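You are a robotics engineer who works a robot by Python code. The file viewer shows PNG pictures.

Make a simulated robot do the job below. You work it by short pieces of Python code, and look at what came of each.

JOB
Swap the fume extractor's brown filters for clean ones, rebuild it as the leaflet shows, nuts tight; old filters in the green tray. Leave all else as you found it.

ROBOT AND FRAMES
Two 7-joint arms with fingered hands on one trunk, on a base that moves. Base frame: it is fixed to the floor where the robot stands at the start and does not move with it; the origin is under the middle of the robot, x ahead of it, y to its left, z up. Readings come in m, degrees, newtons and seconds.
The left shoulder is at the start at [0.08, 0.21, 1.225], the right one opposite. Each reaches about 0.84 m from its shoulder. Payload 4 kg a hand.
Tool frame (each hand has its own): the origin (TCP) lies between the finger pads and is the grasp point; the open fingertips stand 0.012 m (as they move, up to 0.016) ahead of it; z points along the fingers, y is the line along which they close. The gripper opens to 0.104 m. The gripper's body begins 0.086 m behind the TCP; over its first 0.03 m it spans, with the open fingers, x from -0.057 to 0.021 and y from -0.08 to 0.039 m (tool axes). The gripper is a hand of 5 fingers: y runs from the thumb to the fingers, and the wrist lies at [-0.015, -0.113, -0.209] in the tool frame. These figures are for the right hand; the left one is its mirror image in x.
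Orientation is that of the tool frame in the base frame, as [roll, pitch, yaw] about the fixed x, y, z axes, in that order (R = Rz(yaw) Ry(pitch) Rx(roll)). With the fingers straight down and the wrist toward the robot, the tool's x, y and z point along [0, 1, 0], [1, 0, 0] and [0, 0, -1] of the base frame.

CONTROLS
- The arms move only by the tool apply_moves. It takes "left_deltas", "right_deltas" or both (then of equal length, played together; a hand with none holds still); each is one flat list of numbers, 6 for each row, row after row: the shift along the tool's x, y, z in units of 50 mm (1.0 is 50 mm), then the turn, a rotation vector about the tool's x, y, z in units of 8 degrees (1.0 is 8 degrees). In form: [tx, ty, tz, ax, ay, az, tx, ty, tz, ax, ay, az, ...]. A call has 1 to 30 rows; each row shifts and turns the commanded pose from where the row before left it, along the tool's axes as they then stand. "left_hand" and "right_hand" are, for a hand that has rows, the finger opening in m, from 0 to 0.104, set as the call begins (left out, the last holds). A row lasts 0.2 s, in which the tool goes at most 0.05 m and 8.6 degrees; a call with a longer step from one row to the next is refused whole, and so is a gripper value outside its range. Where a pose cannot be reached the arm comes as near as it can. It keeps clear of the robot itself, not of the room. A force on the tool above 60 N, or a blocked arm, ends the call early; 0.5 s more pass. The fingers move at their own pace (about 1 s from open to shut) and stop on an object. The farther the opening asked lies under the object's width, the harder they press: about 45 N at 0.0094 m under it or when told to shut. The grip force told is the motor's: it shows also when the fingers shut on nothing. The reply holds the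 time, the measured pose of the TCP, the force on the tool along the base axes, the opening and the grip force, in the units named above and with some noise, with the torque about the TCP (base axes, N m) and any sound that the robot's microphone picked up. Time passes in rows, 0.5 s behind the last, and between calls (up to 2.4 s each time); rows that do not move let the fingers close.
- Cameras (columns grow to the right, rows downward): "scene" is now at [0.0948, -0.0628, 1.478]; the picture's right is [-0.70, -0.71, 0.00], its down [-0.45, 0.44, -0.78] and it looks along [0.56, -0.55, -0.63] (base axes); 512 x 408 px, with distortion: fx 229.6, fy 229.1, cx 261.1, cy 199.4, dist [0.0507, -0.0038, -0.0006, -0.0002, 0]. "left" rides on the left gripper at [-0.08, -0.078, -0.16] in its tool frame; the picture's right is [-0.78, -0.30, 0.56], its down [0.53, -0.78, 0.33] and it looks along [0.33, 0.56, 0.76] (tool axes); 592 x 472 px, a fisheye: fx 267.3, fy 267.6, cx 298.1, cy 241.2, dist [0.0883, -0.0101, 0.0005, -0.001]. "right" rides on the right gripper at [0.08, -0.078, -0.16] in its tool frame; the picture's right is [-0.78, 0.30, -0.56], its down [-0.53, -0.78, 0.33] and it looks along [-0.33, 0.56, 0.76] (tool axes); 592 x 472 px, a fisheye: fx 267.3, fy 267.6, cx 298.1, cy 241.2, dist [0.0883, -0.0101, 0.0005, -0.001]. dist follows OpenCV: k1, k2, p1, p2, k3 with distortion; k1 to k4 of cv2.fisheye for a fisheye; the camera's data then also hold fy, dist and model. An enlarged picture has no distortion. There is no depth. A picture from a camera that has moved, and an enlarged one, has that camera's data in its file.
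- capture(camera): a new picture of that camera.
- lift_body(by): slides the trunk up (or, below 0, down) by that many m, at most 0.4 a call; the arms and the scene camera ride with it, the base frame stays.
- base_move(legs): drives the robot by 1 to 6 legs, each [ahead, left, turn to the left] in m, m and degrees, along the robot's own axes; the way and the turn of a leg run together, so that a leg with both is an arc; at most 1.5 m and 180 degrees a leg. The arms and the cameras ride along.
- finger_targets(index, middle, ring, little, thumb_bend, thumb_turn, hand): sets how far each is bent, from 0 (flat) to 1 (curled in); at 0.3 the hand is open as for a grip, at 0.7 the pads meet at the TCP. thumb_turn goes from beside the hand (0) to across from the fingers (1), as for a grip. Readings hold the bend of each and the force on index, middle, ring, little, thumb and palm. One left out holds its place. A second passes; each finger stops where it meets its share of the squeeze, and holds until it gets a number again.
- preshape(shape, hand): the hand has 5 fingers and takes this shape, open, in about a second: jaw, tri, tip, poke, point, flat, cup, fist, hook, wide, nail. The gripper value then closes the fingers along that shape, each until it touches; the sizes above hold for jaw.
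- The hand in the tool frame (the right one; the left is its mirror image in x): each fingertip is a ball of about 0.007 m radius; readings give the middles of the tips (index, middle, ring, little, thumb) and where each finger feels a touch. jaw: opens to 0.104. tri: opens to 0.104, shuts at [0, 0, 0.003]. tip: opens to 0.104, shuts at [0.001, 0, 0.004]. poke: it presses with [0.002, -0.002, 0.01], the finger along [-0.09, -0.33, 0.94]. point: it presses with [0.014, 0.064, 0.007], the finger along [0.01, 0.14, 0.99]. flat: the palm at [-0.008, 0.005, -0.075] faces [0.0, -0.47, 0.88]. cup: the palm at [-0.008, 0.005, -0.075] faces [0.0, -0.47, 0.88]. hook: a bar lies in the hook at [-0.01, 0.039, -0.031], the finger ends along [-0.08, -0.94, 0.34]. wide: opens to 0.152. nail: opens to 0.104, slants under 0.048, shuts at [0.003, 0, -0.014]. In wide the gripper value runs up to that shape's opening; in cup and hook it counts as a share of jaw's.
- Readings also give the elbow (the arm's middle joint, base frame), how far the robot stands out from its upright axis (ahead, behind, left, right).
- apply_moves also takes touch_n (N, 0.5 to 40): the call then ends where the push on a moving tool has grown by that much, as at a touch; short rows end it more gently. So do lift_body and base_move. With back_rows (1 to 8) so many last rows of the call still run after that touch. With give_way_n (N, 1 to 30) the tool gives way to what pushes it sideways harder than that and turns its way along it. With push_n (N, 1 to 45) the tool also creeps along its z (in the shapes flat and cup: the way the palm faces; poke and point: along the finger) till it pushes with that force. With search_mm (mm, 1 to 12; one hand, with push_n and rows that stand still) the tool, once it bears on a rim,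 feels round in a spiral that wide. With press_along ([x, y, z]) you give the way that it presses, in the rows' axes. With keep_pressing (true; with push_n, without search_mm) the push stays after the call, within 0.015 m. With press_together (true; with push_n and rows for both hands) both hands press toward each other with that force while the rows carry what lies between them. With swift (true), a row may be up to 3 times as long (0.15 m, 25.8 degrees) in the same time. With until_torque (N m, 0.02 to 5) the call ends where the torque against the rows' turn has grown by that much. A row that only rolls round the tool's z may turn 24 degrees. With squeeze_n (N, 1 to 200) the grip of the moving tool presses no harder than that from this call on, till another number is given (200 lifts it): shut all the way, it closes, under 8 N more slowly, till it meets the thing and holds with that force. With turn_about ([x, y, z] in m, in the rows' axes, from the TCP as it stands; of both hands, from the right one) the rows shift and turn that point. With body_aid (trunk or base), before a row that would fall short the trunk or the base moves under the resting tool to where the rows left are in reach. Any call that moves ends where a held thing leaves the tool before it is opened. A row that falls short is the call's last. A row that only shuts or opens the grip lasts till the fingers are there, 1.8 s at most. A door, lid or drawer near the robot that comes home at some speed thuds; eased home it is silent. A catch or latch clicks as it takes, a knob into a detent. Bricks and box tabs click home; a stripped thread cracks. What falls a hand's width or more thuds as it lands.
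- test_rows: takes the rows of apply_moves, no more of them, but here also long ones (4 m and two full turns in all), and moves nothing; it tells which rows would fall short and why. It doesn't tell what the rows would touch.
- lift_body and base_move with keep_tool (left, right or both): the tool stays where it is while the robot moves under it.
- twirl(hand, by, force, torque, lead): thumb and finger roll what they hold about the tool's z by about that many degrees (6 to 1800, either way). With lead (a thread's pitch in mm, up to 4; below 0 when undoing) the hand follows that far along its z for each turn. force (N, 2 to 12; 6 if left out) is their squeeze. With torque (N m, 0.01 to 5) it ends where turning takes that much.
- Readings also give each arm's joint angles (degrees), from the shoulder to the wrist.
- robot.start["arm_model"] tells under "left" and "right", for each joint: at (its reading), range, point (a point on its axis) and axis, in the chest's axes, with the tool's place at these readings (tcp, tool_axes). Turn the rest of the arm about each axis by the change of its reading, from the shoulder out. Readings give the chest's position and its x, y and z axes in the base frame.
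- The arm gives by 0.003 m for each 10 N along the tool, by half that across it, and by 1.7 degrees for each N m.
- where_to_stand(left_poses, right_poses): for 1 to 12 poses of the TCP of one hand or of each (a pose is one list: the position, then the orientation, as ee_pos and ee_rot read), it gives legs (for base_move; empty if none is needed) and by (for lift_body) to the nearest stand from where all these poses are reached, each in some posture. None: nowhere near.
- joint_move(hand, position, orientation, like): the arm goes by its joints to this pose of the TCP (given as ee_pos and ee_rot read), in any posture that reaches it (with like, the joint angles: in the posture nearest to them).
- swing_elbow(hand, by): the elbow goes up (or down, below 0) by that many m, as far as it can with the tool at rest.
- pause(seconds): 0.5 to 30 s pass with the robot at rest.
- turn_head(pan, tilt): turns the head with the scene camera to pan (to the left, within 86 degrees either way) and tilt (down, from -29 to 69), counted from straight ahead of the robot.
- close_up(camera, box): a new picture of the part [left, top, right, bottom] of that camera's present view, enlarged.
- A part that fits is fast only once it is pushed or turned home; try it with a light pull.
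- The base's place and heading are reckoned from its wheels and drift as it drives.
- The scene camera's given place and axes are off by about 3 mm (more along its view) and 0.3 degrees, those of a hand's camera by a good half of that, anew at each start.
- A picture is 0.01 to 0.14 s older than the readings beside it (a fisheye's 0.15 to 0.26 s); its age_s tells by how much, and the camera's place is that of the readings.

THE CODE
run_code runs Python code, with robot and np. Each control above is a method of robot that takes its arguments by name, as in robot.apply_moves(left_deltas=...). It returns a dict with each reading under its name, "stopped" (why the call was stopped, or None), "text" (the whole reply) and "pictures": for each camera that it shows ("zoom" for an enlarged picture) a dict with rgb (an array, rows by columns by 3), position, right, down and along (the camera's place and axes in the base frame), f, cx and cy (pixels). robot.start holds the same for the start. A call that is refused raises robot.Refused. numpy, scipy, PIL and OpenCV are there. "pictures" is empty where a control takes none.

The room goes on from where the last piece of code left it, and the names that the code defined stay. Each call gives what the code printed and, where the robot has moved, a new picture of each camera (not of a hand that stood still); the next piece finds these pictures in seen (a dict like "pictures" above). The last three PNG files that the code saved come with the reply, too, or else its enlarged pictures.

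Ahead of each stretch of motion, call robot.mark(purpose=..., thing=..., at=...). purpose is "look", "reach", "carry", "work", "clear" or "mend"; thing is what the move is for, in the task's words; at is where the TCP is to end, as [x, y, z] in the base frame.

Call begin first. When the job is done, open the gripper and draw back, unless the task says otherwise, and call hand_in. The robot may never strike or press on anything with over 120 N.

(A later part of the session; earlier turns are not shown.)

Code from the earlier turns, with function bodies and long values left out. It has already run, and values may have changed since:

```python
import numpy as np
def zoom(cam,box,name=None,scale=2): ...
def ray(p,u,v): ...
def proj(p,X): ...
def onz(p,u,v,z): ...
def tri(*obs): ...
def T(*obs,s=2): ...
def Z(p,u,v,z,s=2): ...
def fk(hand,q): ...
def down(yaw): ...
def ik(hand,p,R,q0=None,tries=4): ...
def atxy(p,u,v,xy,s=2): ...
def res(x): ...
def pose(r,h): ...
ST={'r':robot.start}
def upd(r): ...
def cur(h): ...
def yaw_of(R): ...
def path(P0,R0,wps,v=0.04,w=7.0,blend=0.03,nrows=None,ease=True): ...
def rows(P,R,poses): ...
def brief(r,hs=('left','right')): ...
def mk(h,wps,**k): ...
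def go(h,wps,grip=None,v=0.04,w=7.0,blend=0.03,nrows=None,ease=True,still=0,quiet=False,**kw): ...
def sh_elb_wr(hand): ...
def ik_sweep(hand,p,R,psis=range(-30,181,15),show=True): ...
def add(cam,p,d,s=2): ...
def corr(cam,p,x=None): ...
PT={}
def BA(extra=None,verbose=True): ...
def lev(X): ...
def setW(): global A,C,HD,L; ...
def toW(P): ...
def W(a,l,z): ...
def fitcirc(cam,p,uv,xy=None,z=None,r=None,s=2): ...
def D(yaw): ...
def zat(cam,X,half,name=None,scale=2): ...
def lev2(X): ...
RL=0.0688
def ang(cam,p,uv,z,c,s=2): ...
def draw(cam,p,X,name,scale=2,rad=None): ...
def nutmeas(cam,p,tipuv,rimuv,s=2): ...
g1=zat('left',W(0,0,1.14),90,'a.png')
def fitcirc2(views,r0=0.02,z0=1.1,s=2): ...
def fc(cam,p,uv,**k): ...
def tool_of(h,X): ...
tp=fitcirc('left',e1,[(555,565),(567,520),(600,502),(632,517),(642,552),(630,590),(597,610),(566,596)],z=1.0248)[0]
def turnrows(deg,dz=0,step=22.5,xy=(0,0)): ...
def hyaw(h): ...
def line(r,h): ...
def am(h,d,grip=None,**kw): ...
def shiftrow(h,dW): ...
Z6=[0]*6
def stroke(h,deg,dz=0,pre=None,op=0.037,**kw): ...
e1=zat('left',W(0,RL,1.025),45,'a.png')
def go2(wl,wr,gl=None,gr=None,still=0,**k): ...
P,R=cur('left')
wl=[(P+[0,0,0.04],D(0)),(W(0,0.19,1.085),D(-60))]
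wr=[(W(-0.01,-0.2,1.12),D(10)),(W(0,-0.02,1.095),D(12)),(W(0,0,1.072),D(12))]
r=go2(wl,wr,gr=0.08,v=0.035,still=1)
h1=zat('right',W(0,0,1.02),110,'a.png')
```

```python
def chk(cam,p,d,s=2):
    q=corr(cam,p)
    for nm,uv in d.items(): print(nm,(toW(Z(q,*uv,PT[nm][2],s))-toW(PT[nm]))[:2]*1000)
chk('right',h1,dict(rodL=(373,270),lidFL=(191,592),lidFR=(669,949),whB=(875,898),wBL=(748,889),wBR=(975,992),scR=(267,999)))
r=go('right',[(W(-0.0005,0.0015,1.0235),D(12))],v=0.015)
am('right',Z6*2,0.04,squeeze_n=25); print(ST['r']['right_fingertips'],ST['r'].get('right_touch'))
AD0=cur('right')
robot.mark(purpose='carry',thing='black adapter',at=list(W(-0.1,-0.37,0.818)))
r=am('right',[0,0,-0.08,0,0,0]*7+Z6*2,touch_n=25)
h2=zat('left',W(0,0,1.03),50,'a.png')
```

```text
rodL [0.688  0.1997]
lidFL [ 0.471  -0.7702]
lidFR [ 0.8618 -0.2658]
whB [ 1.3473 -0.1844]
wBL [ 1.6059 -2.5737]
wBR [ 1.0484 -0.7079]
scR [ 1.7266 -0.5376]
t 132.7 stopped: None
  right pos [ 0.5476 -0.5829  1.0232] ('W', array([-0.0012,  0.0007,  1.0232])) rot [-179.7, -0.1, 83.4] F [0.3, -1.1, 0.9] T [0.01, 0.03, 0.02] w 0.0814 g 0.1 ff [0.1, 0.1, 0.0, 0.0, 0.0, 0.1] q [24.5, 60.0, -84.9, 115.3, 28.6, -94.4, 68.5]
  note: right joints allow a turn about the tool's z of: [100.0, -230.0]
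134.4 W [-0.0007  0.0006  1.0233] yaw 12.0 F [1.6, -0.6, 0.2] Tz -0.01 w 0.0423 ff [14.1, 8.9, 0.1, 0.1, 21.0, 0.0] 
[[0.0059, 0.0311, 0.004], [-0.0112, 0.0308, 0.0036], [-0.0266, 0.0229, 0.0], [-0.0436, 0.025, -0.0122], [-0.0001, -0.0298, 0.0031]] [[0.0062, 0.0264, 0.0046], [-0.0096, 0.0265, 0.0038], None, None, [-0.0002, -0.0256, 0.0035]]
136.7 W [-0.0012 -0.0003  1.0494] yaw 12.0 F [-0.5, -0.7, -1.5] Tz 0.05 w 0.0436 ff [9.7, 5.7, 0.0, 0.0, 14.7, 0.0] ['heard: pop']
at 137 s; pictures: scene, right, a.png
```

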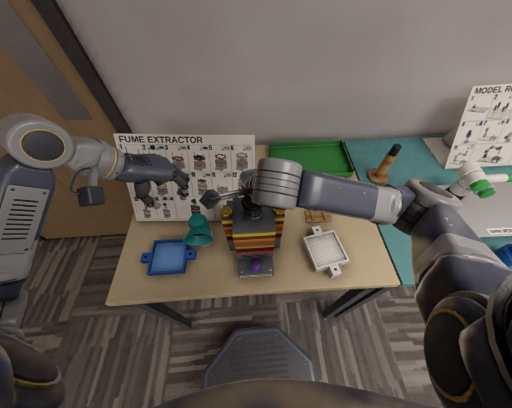

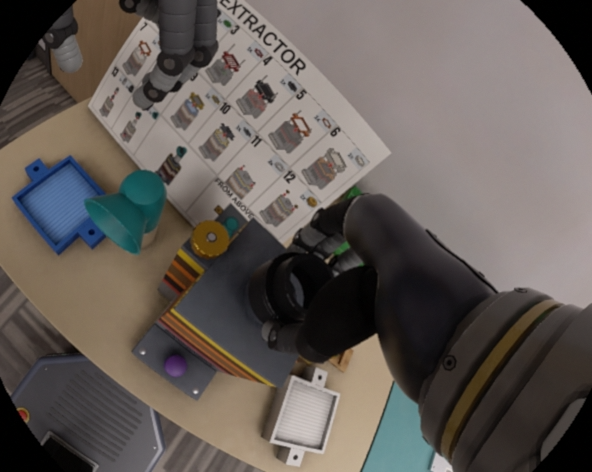

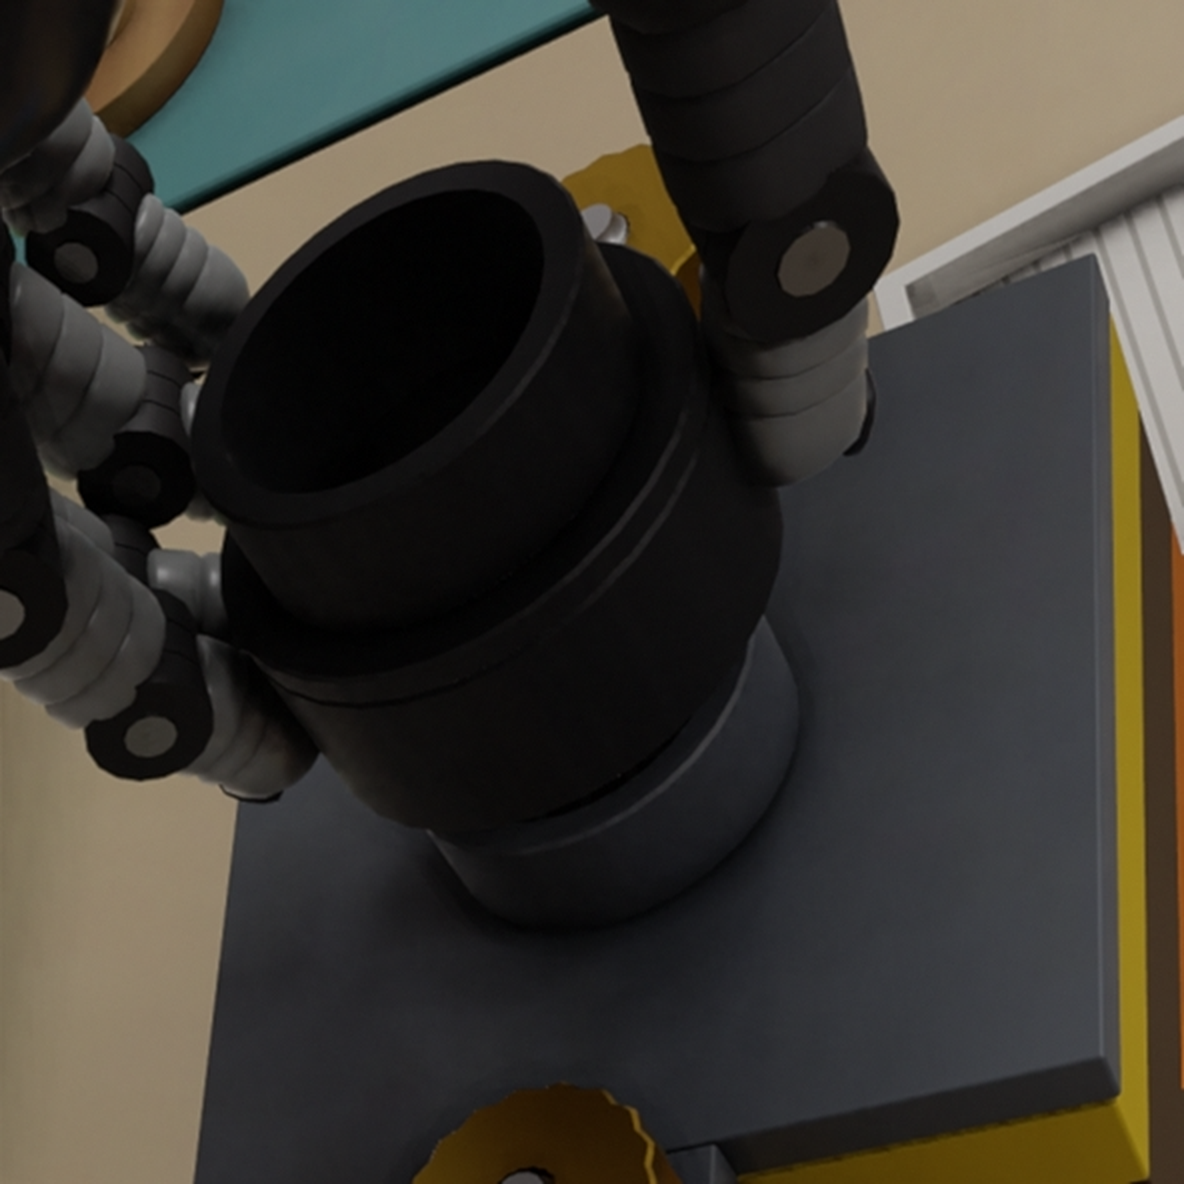

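```python
P,R=cur('right')
wp=[(P+[0,0,0.025],R),(W(-0.04,-0.2,1.06),D(12)),(W(-0.085,-0.37,0.92),D(12)),(W(-0.085,-0.37,0.835),D(12))]
print(robot.test_rows(right_deltas=mk('right',wp))['text'][:300])
r=go('right',wp,v=0.04,blend=0.05)
r=go('right',[(W(-0.085,-0.37,0.811),D(12))],v=0.004,touch_n=3,ease=False)
print(r['right_elbow'])
```

```text
every row is in reach
right fingertips at the last pose, as now bent (base frame): [[0.381, -0.904, 0.834], [0.38, -0.921, 0.834], [0.37, -0.936, 0.838], [0.371, -0.953, 0.85], [0.319, -0.903, 0.835]]
t 141.4 stopped: None
  right pos [ 0.3511 -0.9055  0.8381] ('W', array([-0.0843, -0.3678,  0.8381])) rot [179.9, 0.3, 83.5] F [0.1, -0.6, -0.7] T [0.01, 0.03, 0.01] w 0.0437 g 16.4 ff [10.0, 5.8, 0.2, 0.0, 15.2, 0.0] q [105.2, 74.7, -136.2, 101.8, 48.5, -14.2, 13.1]
  note: right joints allow a turn about the tool's z of: [0.0, -10.0]
t 143.4 stopped: stopped in row 7 (right hand): the force on the tool changed by as much as was asked; the commanded pose now lies on the row's line, as far along as the tool got
  right pos [ 0.3496 -0.9087  0.816 ] ('W', array([-0.0847, -0.3713,  0.816 ])) rot [179.9, 0.3, 83.5] F [-0.1, 0.2, 1.0] T [-0.02, 0.0, 0.01] w 0.0437 g 17.1 ff [10.2, 6.2, 0.0, 0.0, 15.7, 0.0] q [104.0, 72.1, -137.7, 97.4, 48.1, -11.9, 12.2]
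  note: right joints allow a turn about the tool's z of: [0.0, 0.0] | stopped in row 7 (right hand): the force on the tool changed by as much as was asked; the commanded pose now lies on the row's line, as far along as the tool got
[0.0003, -0.9094, 1.2167]
at 143 s; pictures: scene, right
```

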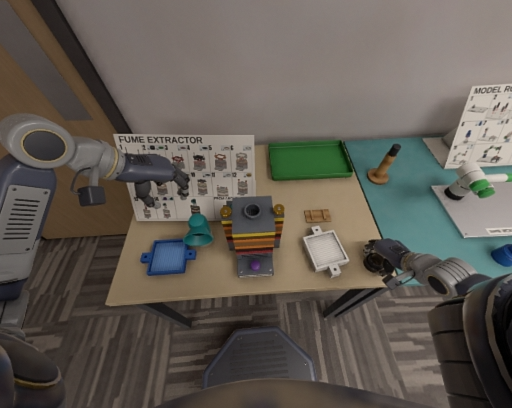

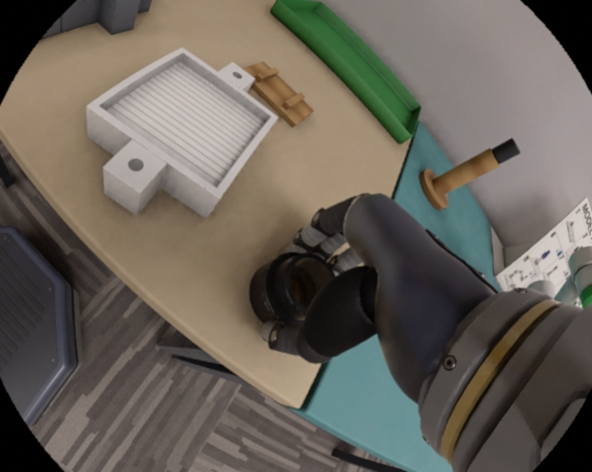

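```python
AD1=cur('right')
robot.mark(purpose='reach',thing='left nut',at=list(W(0,RL,1.023)))
am('right',Z6*2,0.075)
P,R=cur('right')
wr=[(P+[0,0,0.07],R),(W(-0.03,-0.29,1.02),D(25))]
wl=[(W(0,0.12,1.075),D(-120)),(W(0,RL,1.06),D(-175)),(W(0,RL,1.045),D(-180))]
r=go2(wl,wr,gl=0.042,v=0.03,w=8,still=1); print(r['left_elbow'],r['right_elbow'])
h3=zat('left',W(0,RL,1.025),60,'a.png')
print(robot.test_rows(left_deltas=[0,0,0.4,0,0,0]+turnrows(-190,step=20))['text'])
```

```text
144.7 W [-0.0851 -0.3709  0.8156] yaw 12.1 F [-0.4, -0.5, 0.2] Tz -0.02 w 0.0749 ff [0.0, 0.1, 0.0, 0.1, 0.0, 0.0] 
t 149.2 stopped: None
  left pos [ 0.5705 -0.517   1.0464] ('W', array([-0.0005,  0.0704,  1.0464])) rot [179.7, 0.0, -108.6] F [-0.6, -0.8, -0.3] T [0.01, 0.0, 0.01] w 0.0436 g 0.1 ff [0.0, 0.0, 0.1, 0.1, 0.1, 0.0] q [11.2, 87.6, -94.8, 63.6, 119.5, -107.8, -125.7]
  right pos [ 0.4276 -0.8505  1.0185] ('W', array([-0.0294, -0.2912,  1.0185])) rot [-180.0, -0.5, 96.2] F [0.7, -1.1, 0.3] T [0.03, 0.02, 0.03] w 0.075 g 0.1 ff [0.0, 0.0, 0.0, 0.1, 0.1, 0.0] q [90.3, 103.6, -115.3, 120.0, 85.4, -24.5, 6.9]
  note: left joints allow a turn about the tool's z of: [60.0, -110.0] | right joints allow a turn about the tool's z of: [0.0, 0.0]
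[0.5853, -0.2778, 1.2816] [0.0589, -0.9421, 1.3727]
every row is in reach
left fingertips at the last pose, as now bent (base frame): [[0.596, -0.53, 1.021], [0.599, -0.513, 1.021], [0.566, -0.492, 1.081], [0.568, -0.48, 1.087], [0.541, -0.513, 1.023]]
at 149 s; pictures: scene, right, left, a.png
```

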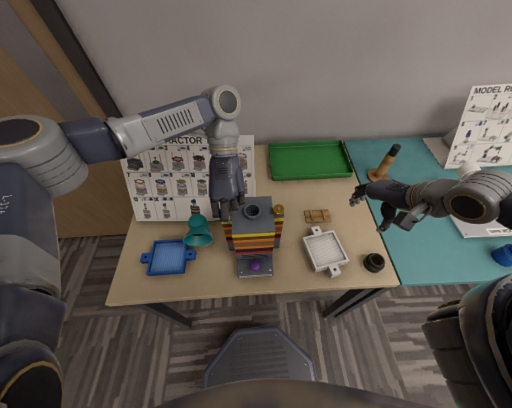

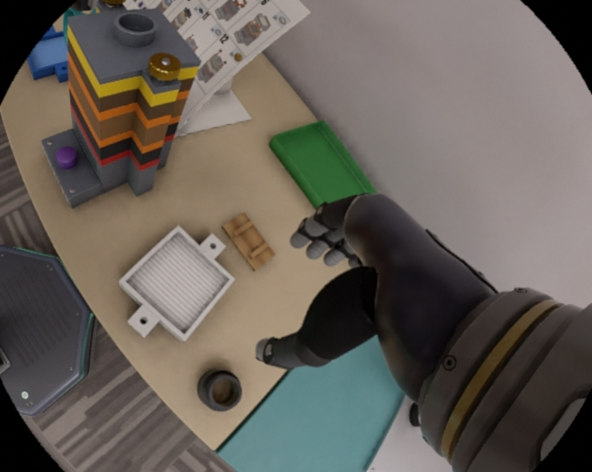

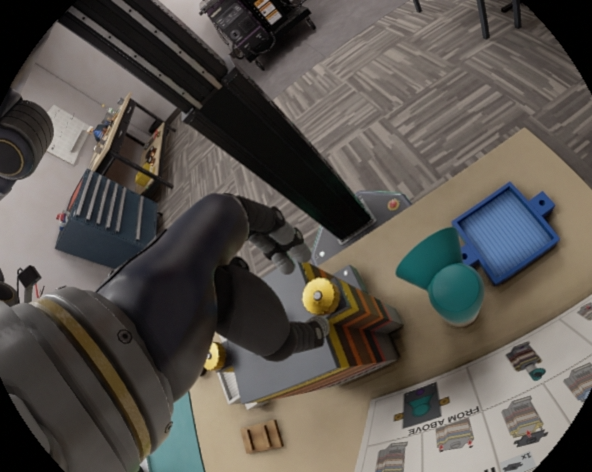

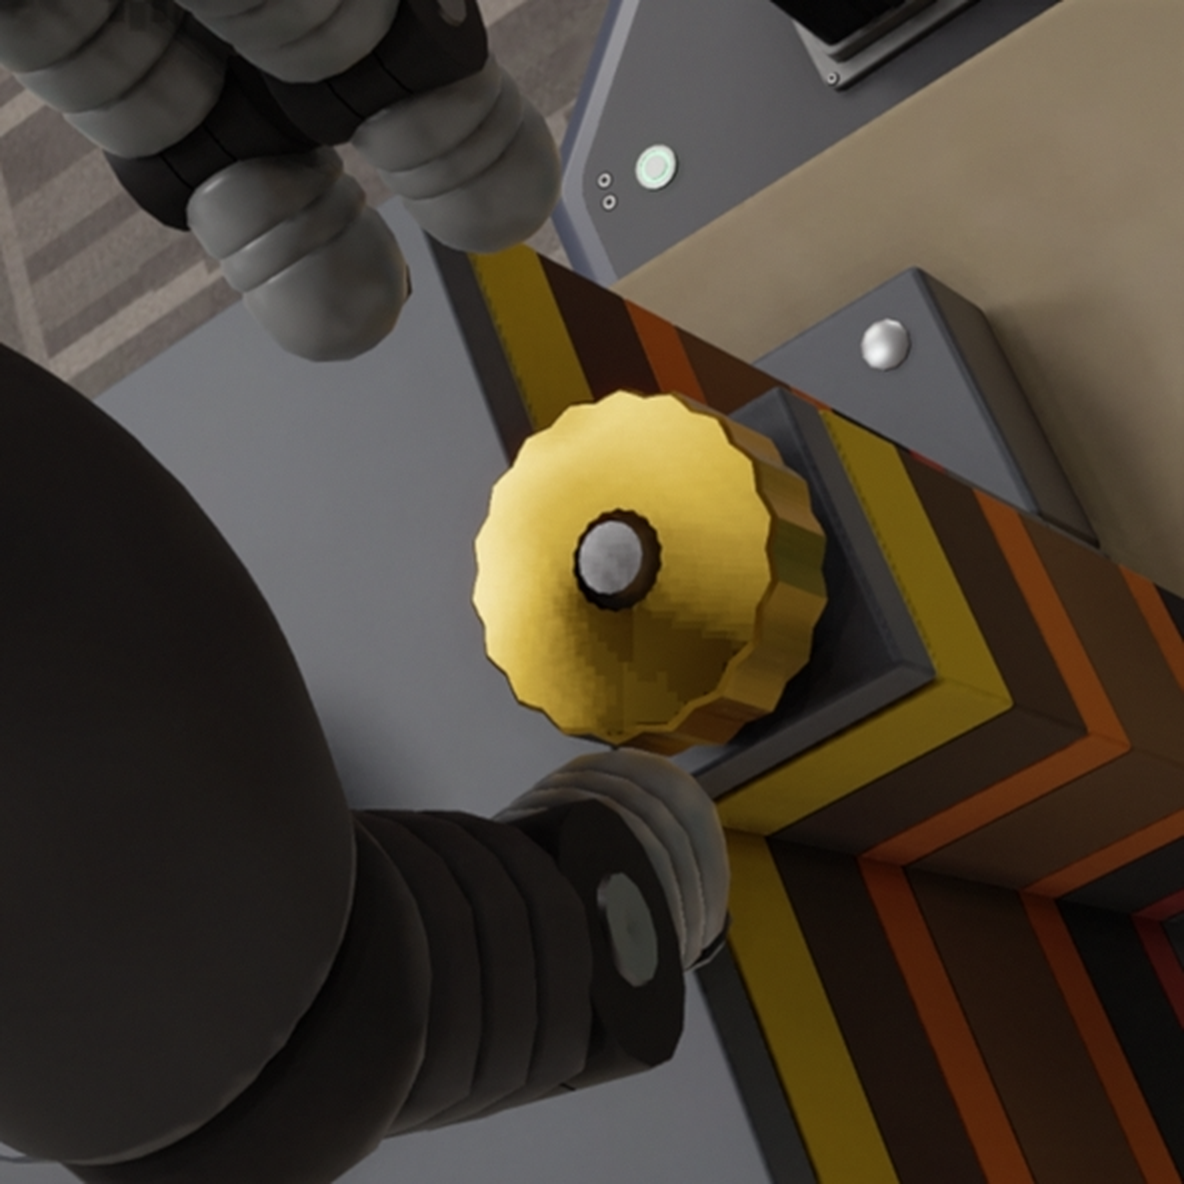

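```python
chk('left',h3,dict(rodL=(610,556),earLF=(779,390),scL=(885,345)))
add('left',h3,dict(rodL=(610,556),earLF=(779,390),scL=(885,345)))
add('right',h1,dict(rodL=(373,270),lidFL=(191,592),lidFR=(669,949),whB=(875,898),wBR=(975,992),scR=(267,999)))
add('left',g1,dict(rodL=(880,945),lidFR=(905,317),lidFL=(1136,790),wFL=(998,73),wBR=(602,57)))
Cold=C.copy(); BA(lev2); print('rods in old W',toW(PT['rodL']),toW(PT['rodR']),toW(PT['wFLb']))
setW(); print(C-Cold,HD)
print(tool_of('left',PT['rodL']))
```

```text
rodL [0.9461 2.8553]
earLF [1.4971 2.8885]
scL [2.0779 2.9686]
scene [ 0.9716 -1.2687 -0.6365] [ 0.218  -0.0012 -0.2903]
left [-1.254   0.0648 -3.26  ] [-0.1543  0.0884 -0.1674]
right [ 0.0427 -1.7368 -2.324 ] [0.0071 0.1764 0.0539]
rms mm 0.3627972009350671 worst [('scene', 'trFL', np.float64(1.6)), ('left', 'wFLb', np.float64(1.2)), ('scene', 'trFR', np.float64(1.1)), ('scene', 'earRF', np.float64(1.0))]
rods in old W [0.0008 0.0699 1.0256] [ 0.0006 -0.0679  1.0261] [-0.1005 -0.1837  0.8015]
[0.001  0.0008] -18.68428539022773
[ 0.0005 -0.0014  0.0208]
at 149 s; pictures: none, as the robot has not moved
```

```python
RL=float(toW(PT['rodL'])[1]); ZTIP=float((PT['rodL'][2]+PT['rodR'][2])/2); print(RL,ZTIP)
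r=go('left',[(W(0,RL,1.0235),D(-180))],v=0.01)
robot.mark(purpose='work',thing='left nut',at=list(W(0,RL,1.04)))
PITCH=0.00125; PULL=0.0015
def undo(h,deg,**kw):
    return am(h,Z6+turnrows(-deg,-(PITCH*deg/360+PULL),step=19)+Z6*2,0.0,**kw)
def back(h,deg,dW=(0,0,0),op=0.039):
    return am(h,Z6+shiftrow(h,dW)+turnrows(deg,0,step=23.9),op)
r=undo('left',188,squeeze_n=14); print(r['left_touch'],r['left_joint angles'])
e1=zat('left',W(0,RL,1.025),45,'a.png')
```

```text
0.06890813678205954 1.0258503731156594
t 150.4 stopped: None
  left pos [ 0.5717 -0.5194  1.0207] ('W', array([0.0006, 0.0675, 1.0207])) rot [-179.9, 0.2, -108.7] F [0.5, -0.8, 0.1] T [0.01, -0.03, -0.03] w 0.0436 g 0.1 ff [0.0, 0.1, 0.0, 0.0, 0.1, 0.0] q [10.8, 85.1, -95.7, 62.8, 117.0, -105.9, -126.9]
  note: left joints allow a turn about the tool's z of: [60.0, -110.0]
154.9 W [-0.0006  0.0683  1.024 ] yaw 8.1 F [-1.9, -1.3, -2.0] Tz 0.04 w 0.0215 ff [5.8, 5.5, 0.1, 0.0, 11.6, 0.0] 
[[-0.0072, 0.0129, 0.0034], [0.0075, 0.0116, 0.0045], None, None, [0.0004, -0.0151, 0.0032]] [25.0, 85.6, -101.3, 116.7, 44.4, -89.1, 102.2]
at 155 s; pictures: scene, left, a.png
```

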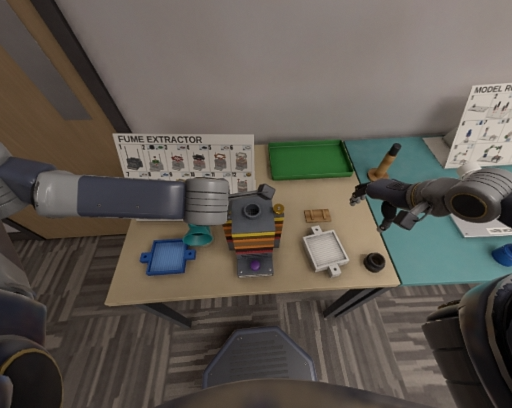

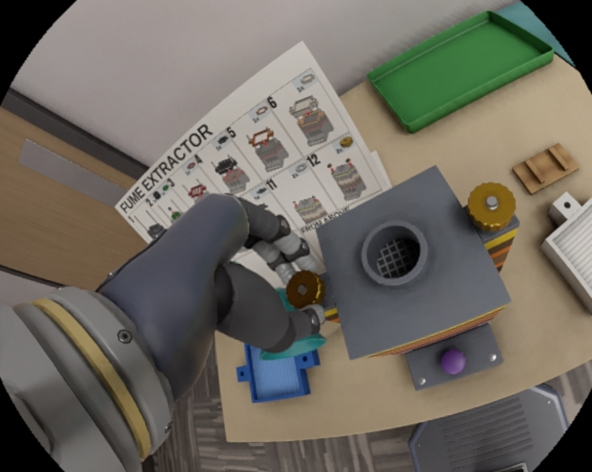

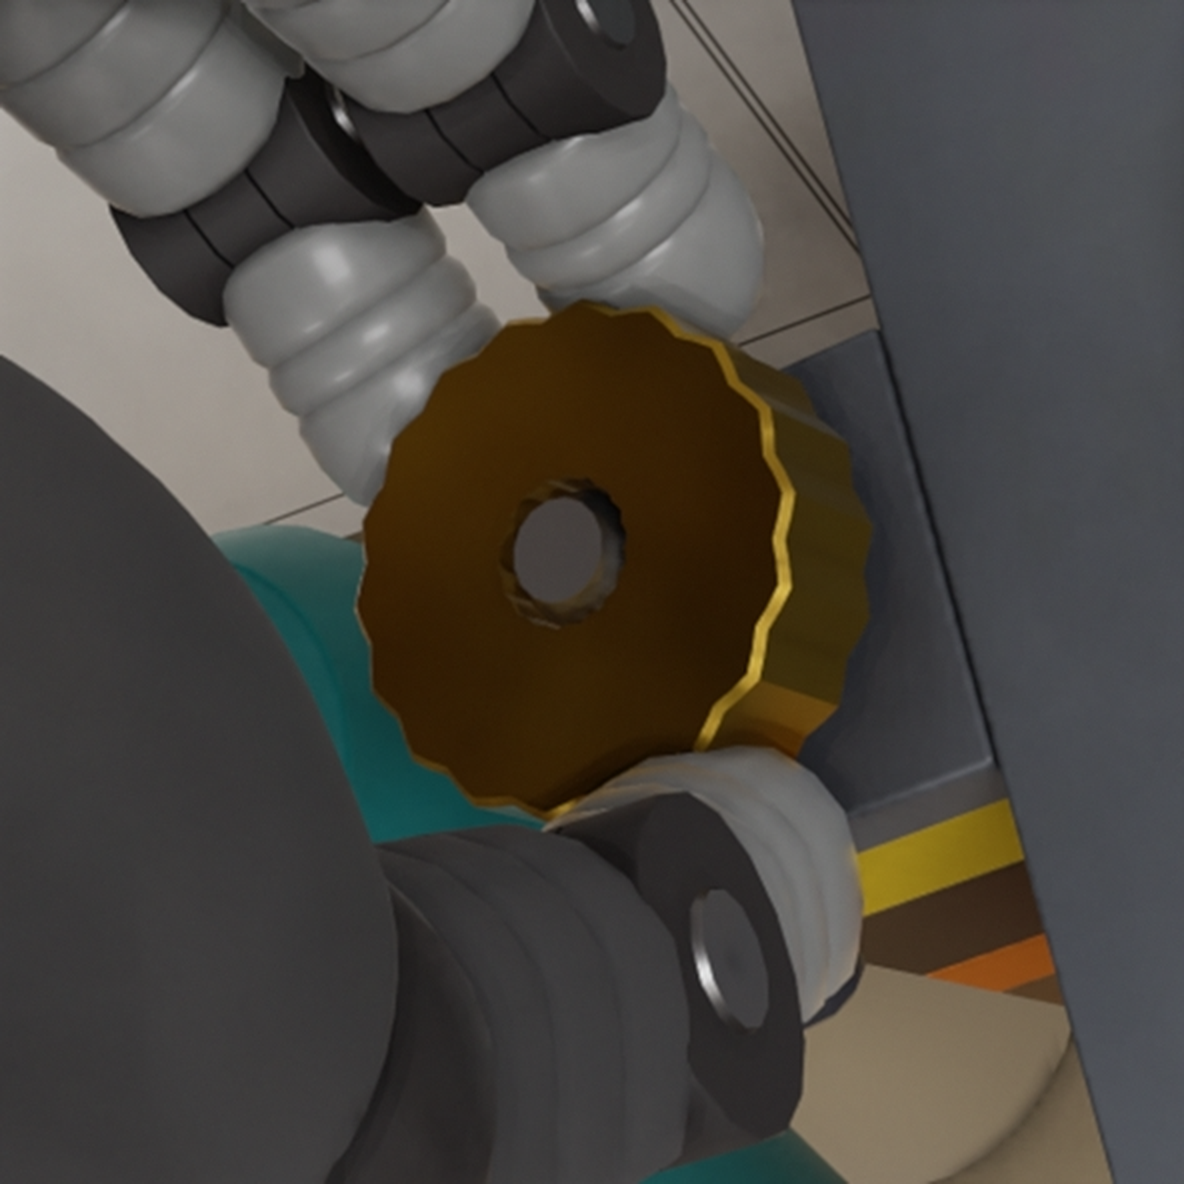

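```python
def nutmeas(cam,p,tipuv,rimuv,s=2):
    tp=fitcirc(cam,p,tipuv,z=ZTIP,s=s)[0]; nt=fitcirc(cam,p,rimuv,xy=tp[:2],s=s)
    print('tipW',toW(tp[:3]),'protrusion mm',round((ZTIP-nt[0][2])*1000,2),'r',round(nt[0][3]*1000,2),'res',round(nt[1]*1000,2))
nutmeas('left',e1,[(514,550),(527,510),(560,496),(590,510),(602,545),(590,585),(558,603),(526,588)],[(769,408),(792,493),(788,587),(758,679),(722,345),(655,307),(580,300),(506,324),(442,373),(392,442),(364,525),(357,609),(373,691),(413,755),(474,801)])
print([l for l in ST['r']['text'].split('\n') if 'allow' in l])
zc=1.0235
def loop(h,k,deg,rl):
    global zc
    e=np.zeros(3)
    for i in range(k):
        zc+=PITCH*deg/360
        r=back(h,deg,(e[0],e[1],-PULL+e[2]))
        if r['stopped']: return r
        e=(np.array([0,rl,zc])-toW(cur(h)[0]))*0.4
        r=undo(h,deg)
        if r['stopped'] or 'heard' in r['text'] or r[h+'_contact_force'][2]>-1.0: return r
    return r
r=loop('left',3,188,RL)
e1=zat('left',W(0,RL,1.025),45,'a.png')
```

```text
tipW [0.0017 0.0706 1.0259] protrusion mm 1.0 r 15.02 res 0.1
["left joints allow a turn about the tool's z of: [60.0, -80.0]"]
158.8 W [-0.001   0.0684  1.0237] yaw 179.7 F [-0.2, -0.1, -0.3] Tz -0.04 w 0.0403 ff [0.0, 0.0, 0.0, 0.0, 0.0, 0.0] 
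163.0 W [-0.0001  0.0683  1.0248] yaw 7.9 F [-0.3, 0.0, -1.7] Tz 0.0 w 0.022 ff [6.8, 5.8, 0.0, 0.1, 12.3, 0.1] 
166.8 W [-0.0001  0.07    1.0228] yaw 179.9 F [-0.5, -0.3, 0.3] Tz -0.03 w 0.0392 ff [0.0, 0.0, 0.0, 0.0, 0.0, 0.0] 
170.9 W [-0.0016  0.0668  1.0239] yaw 8.1 F [-0.9, -0.6, -2.1] Tz 0.0 w 0.0212 ff [7.5, 7.1, 0.1, 0.0, 13.8, 0.0] 
174.7 W [-0.0015  0.0669  1.0241] yaw 180.0 F [-0.6, -0.2, -0.5] Tz -0.01 w 0.0398 ff [0.1, 0.0, 0.1, 0.0, 0.1, 0.0] 
178.5 W [0.0005 0.0672 1.0272] yaw 8.1 F [0.7, -2.8, -2.8] Tz -0.03 w 0.0214 ff [7.4, 7.1, 0.0, 0.1, 12.0, 0.0]
at 179 s; pictures: scene, a.png
```

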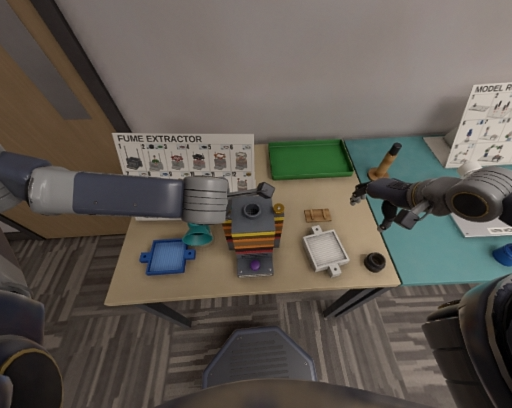

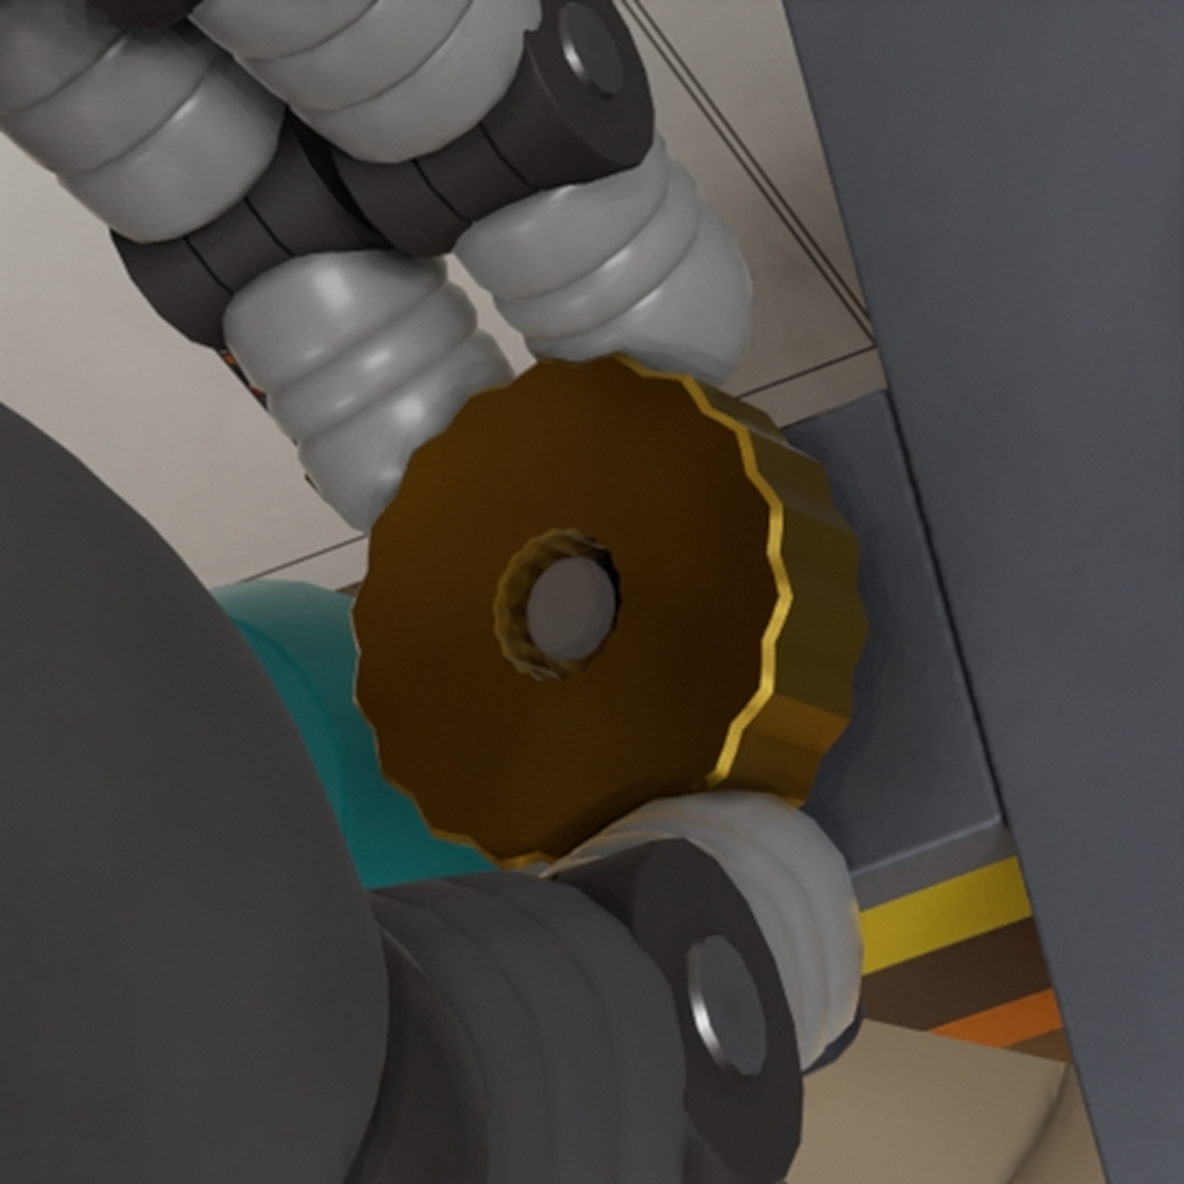

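```python
print(robot.test_rows(left_deltas=turnrows(188,step=23.9)+turnrows(-228,step=19))['text'][:200])
def loop(h,k,deg,rl,first=None,thr=-0.9):
    global zc
    e=np.zeros(3)
    for i in range(k):
        zc+=PITCH*deg/360
        r=back(h,first if (i==0 and first) else deg,(e[0],e[1],-PULL+e[2]))
        if r['stopped']: return r
        e=(np.array([0,rl,zc])-toW(cur(h)[0]))*0.3
        r=undo(h,deg)
        if r['stopped'] or 'heard' in r['text'] or r[h+'_contact_force'][2]>thr: return r
    return r
r=loop('left',5,228,RL,first=188)
e1=zat('left',W(0,RL,1.028),45,'a.png')
e2=zat('right',W(0,RL,1.02),25,'b.png')
```

```text
every row is in reach
left fingertips at the last pose, as now bent (base frame): [[0.59, -0.519, 1.023], [0.582, -0.503, 1.023], [0.555, -0.499, 1.093], [0.549, -0.489, 1.097], [0.555, -0.529, 1.023]
182.8 W [-0.      0.0688  1.0249] yaw 179.8 F [0.3, 0.2, -0.3] Tz 0.01 w 0.0394 ff [0.1, 0.1, 0.0, 0.1, 0.1, 0.0] 
187.4 W [0.0007 0.0663 1.0282] yaw 48.1 F [2.2, -3.8, -3.3] Tz -0.05 w 0.0221 ff [6.4, 5.7, 0.0, 0.0, 11.4, 0.0] 
192.3 W [0.0006 0.0673 1.0264] yaw 180.0 F [1.0, 0.6, -0.4] Tz -0.03 w 0.0395 ff [0.0, 0.0, 0.0, 0.2, 0.0, 0.1] 
196.8 W [-0.0002  0.0678  1.0301] yaw 48.0 F [-1.5, -2.0, -0.6] Tz -0.01 w 0.0215 ff [6.8, 6.9, 0.1, 0.1, 13.4, 0.0]
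at 197 s; pictures: scene, left, a.png, b.png
```

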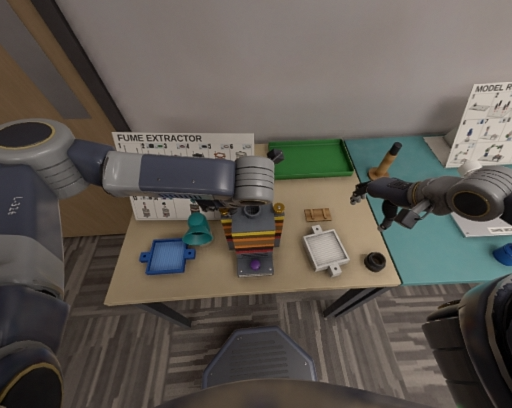

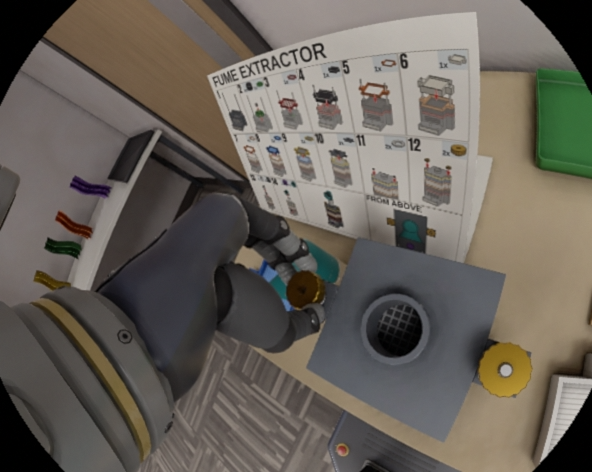

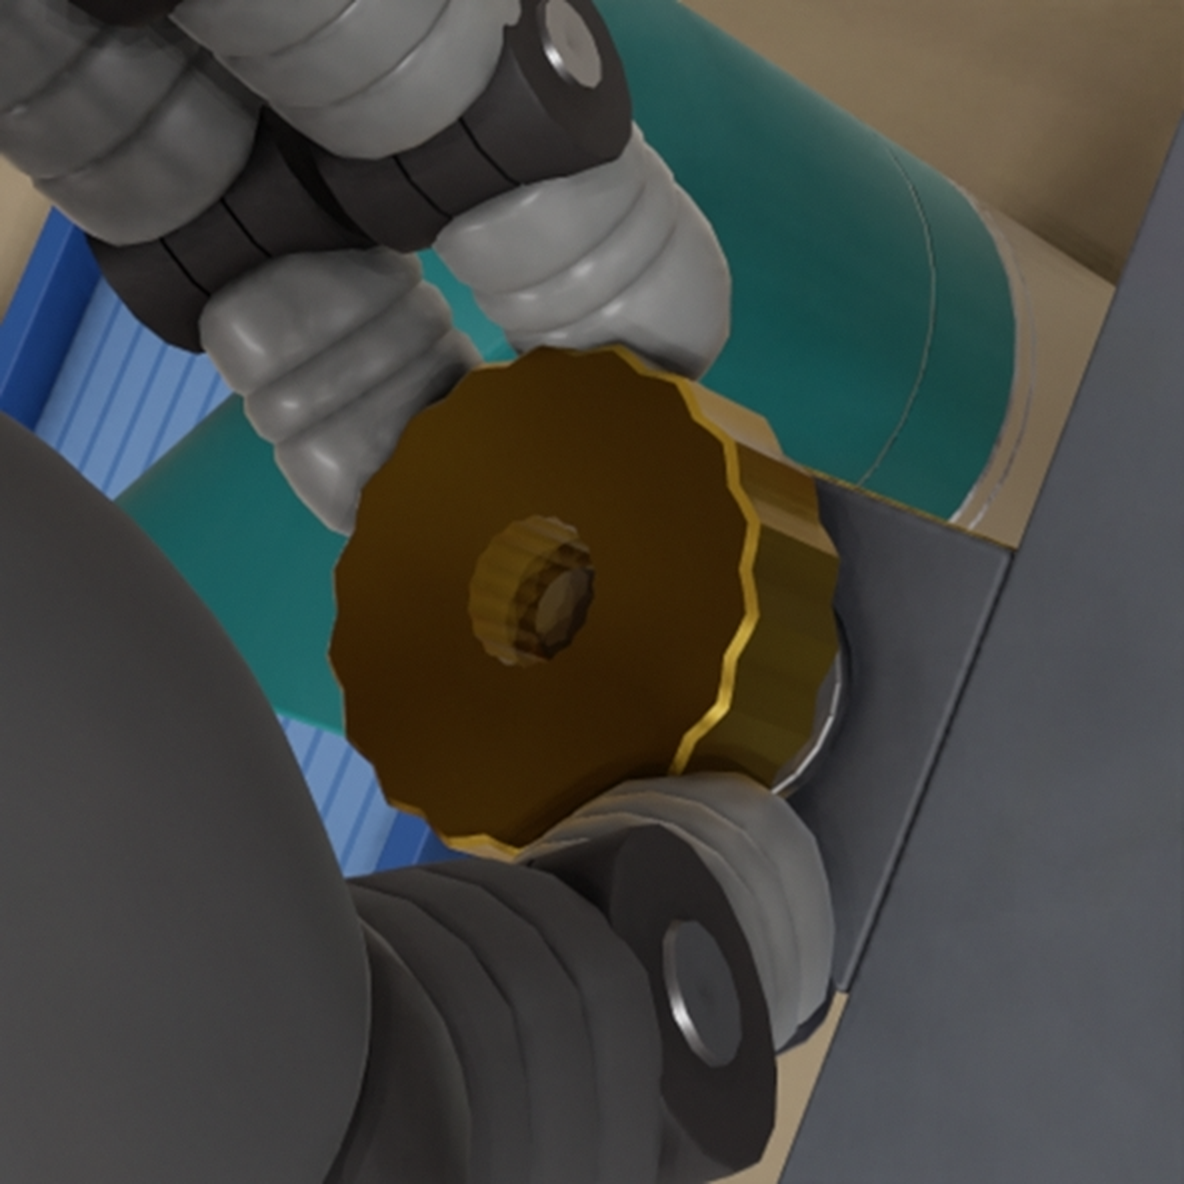

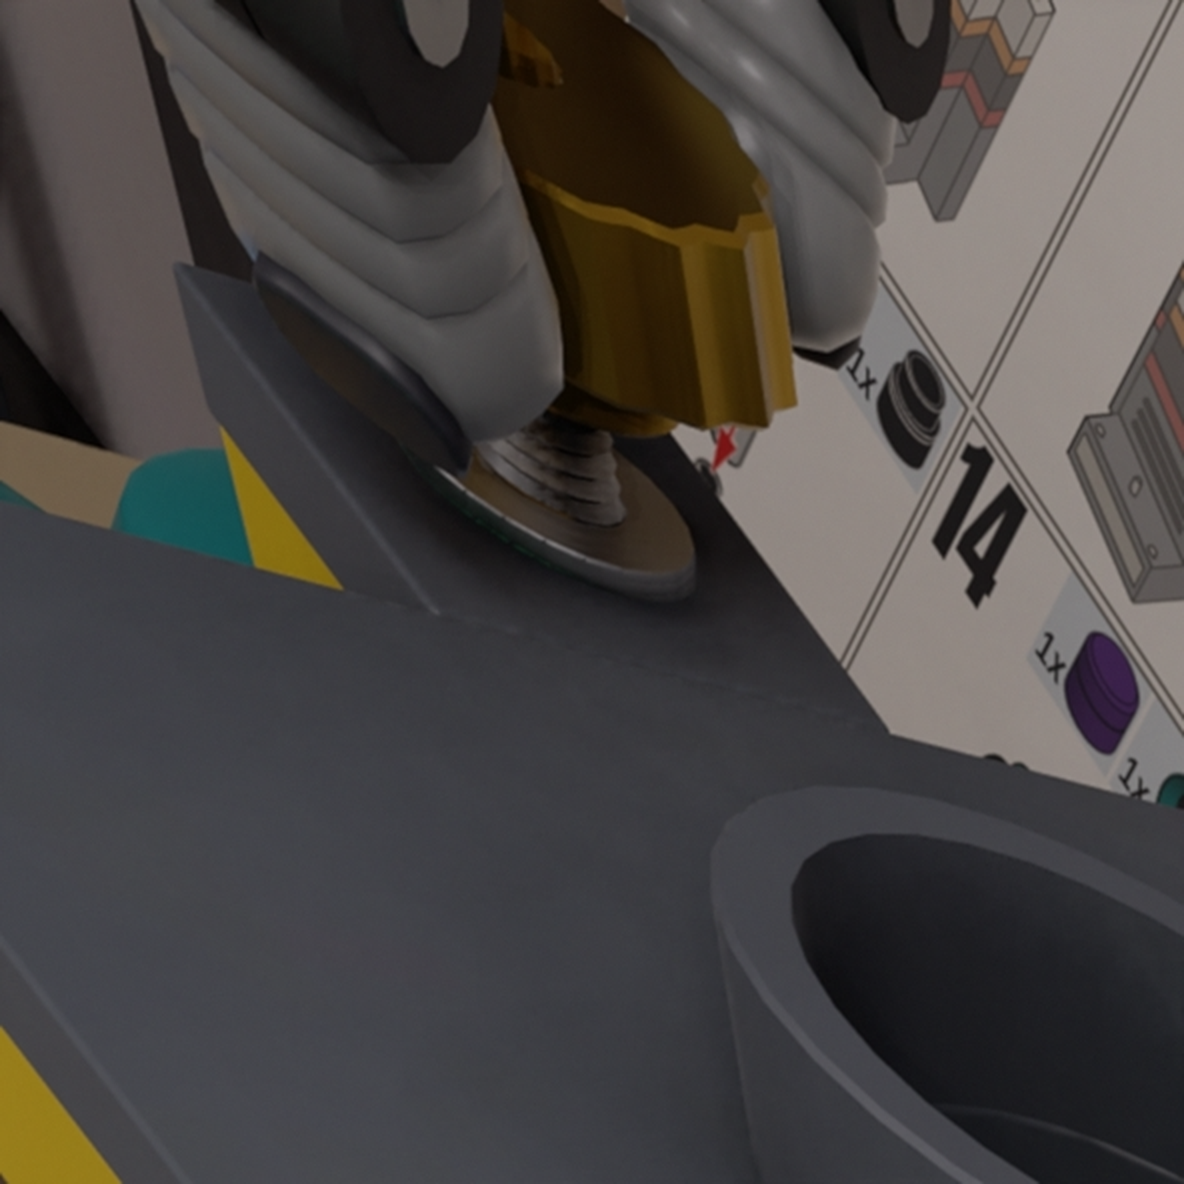

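```python
robot.mark(purpose='carry',thing='left nut',at=list(W(-0.103,0.135,0.814)))
r=am('left',[0,0,-0.08,0,0,0]*5,touch_n=5)
if not r['stopped']:
    P,R=cur('left')
    wp=[(P+[0,0,0.012],D(35)),(W(-0.103,0.14,1.05),D(-15)),(W(-0.103,0.135,0.83),D(-15))]
    t=robot.test_rows(left_deltas=mk('left',wp))['text']; print(t[:200])
    r=go('left',wp,v=0.035,w=8)
    r=go('left',[(W(-0.103,0.135,0.806),D(-15))],v=0.003,touch_n=2.5,ease=False)
e1=zat('left',W(-0.103,0.135,0.81),45,'a.png')
e2=zat('scene',W(0,RL,1.01),20,'b.png')
```

```text
198.3 W [0.0008 0.0699 1.0483] yaw 47.9 F [0.2, 0.1, -0.7] Tz -0.02 w 0.0215 ff [7.0, 7.1, 0.0, 0.1, 12.9, 0.0] 
every row is in reach
left fingertips at the last pose, as now bent (base frame): [[0.503, -0.44, 0.827], [0.513, -0.425, 0.827], [0.504, -0.401, 0.897], [0.509, -0.389, 0.902], [0.478, -0.413, 0.829]
t 202.6 stopped: None
  left pos [ 0.4957 -0.4238  0.8301] ('W', array([-0.102 ,  0.1337,  0.8301])) rot [-179.8, -0.1, 56.3] F [-0.6, -0.5, 0.6] T [-0.01, 0.02, -0.03] w 0.0215 g 14.1 ff [6.5, 7.5, 0.1, 0.0, 12.7, 0.1] q [51.9, 65.0, -146.2, 115.1, -7.7, -58.2, 99.0]
  note: left joints allow a turn about the tool's z of: [50.0, -90.0]
t 204.9 stopped: stopped in row 9 (left hand): the force on the tool changed by as much as was asked; the commanded pose now lies on the row's line, as far along as the tool got
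  left pos [ 0.4942 -0.4224  0.8124] ('W', array([-0.1039,  0.1346,  0.8124])) rot [-179.8, -0.1, 56.3] F [-0.1, -0.5, 0.4] T [0.04, 0.0, -0.02] w 0.022 g 14.1 ff [7.0, 7.1, 0.0, 0.0, 12.6, 0.1] q [58.6, 59.5, -146.4, 112.0, -10.2, -55.5, 92.4]
  note: left joints allow a turn about the tool's z of: [50.0, -160.0] | stopped in row 9 (left hand): the force on the tool changed by as much as was asked; the commanded pose now lies on the row's line, as far along as the tool got
at 205 s; pictures: scene, left, a.png, b.png
```

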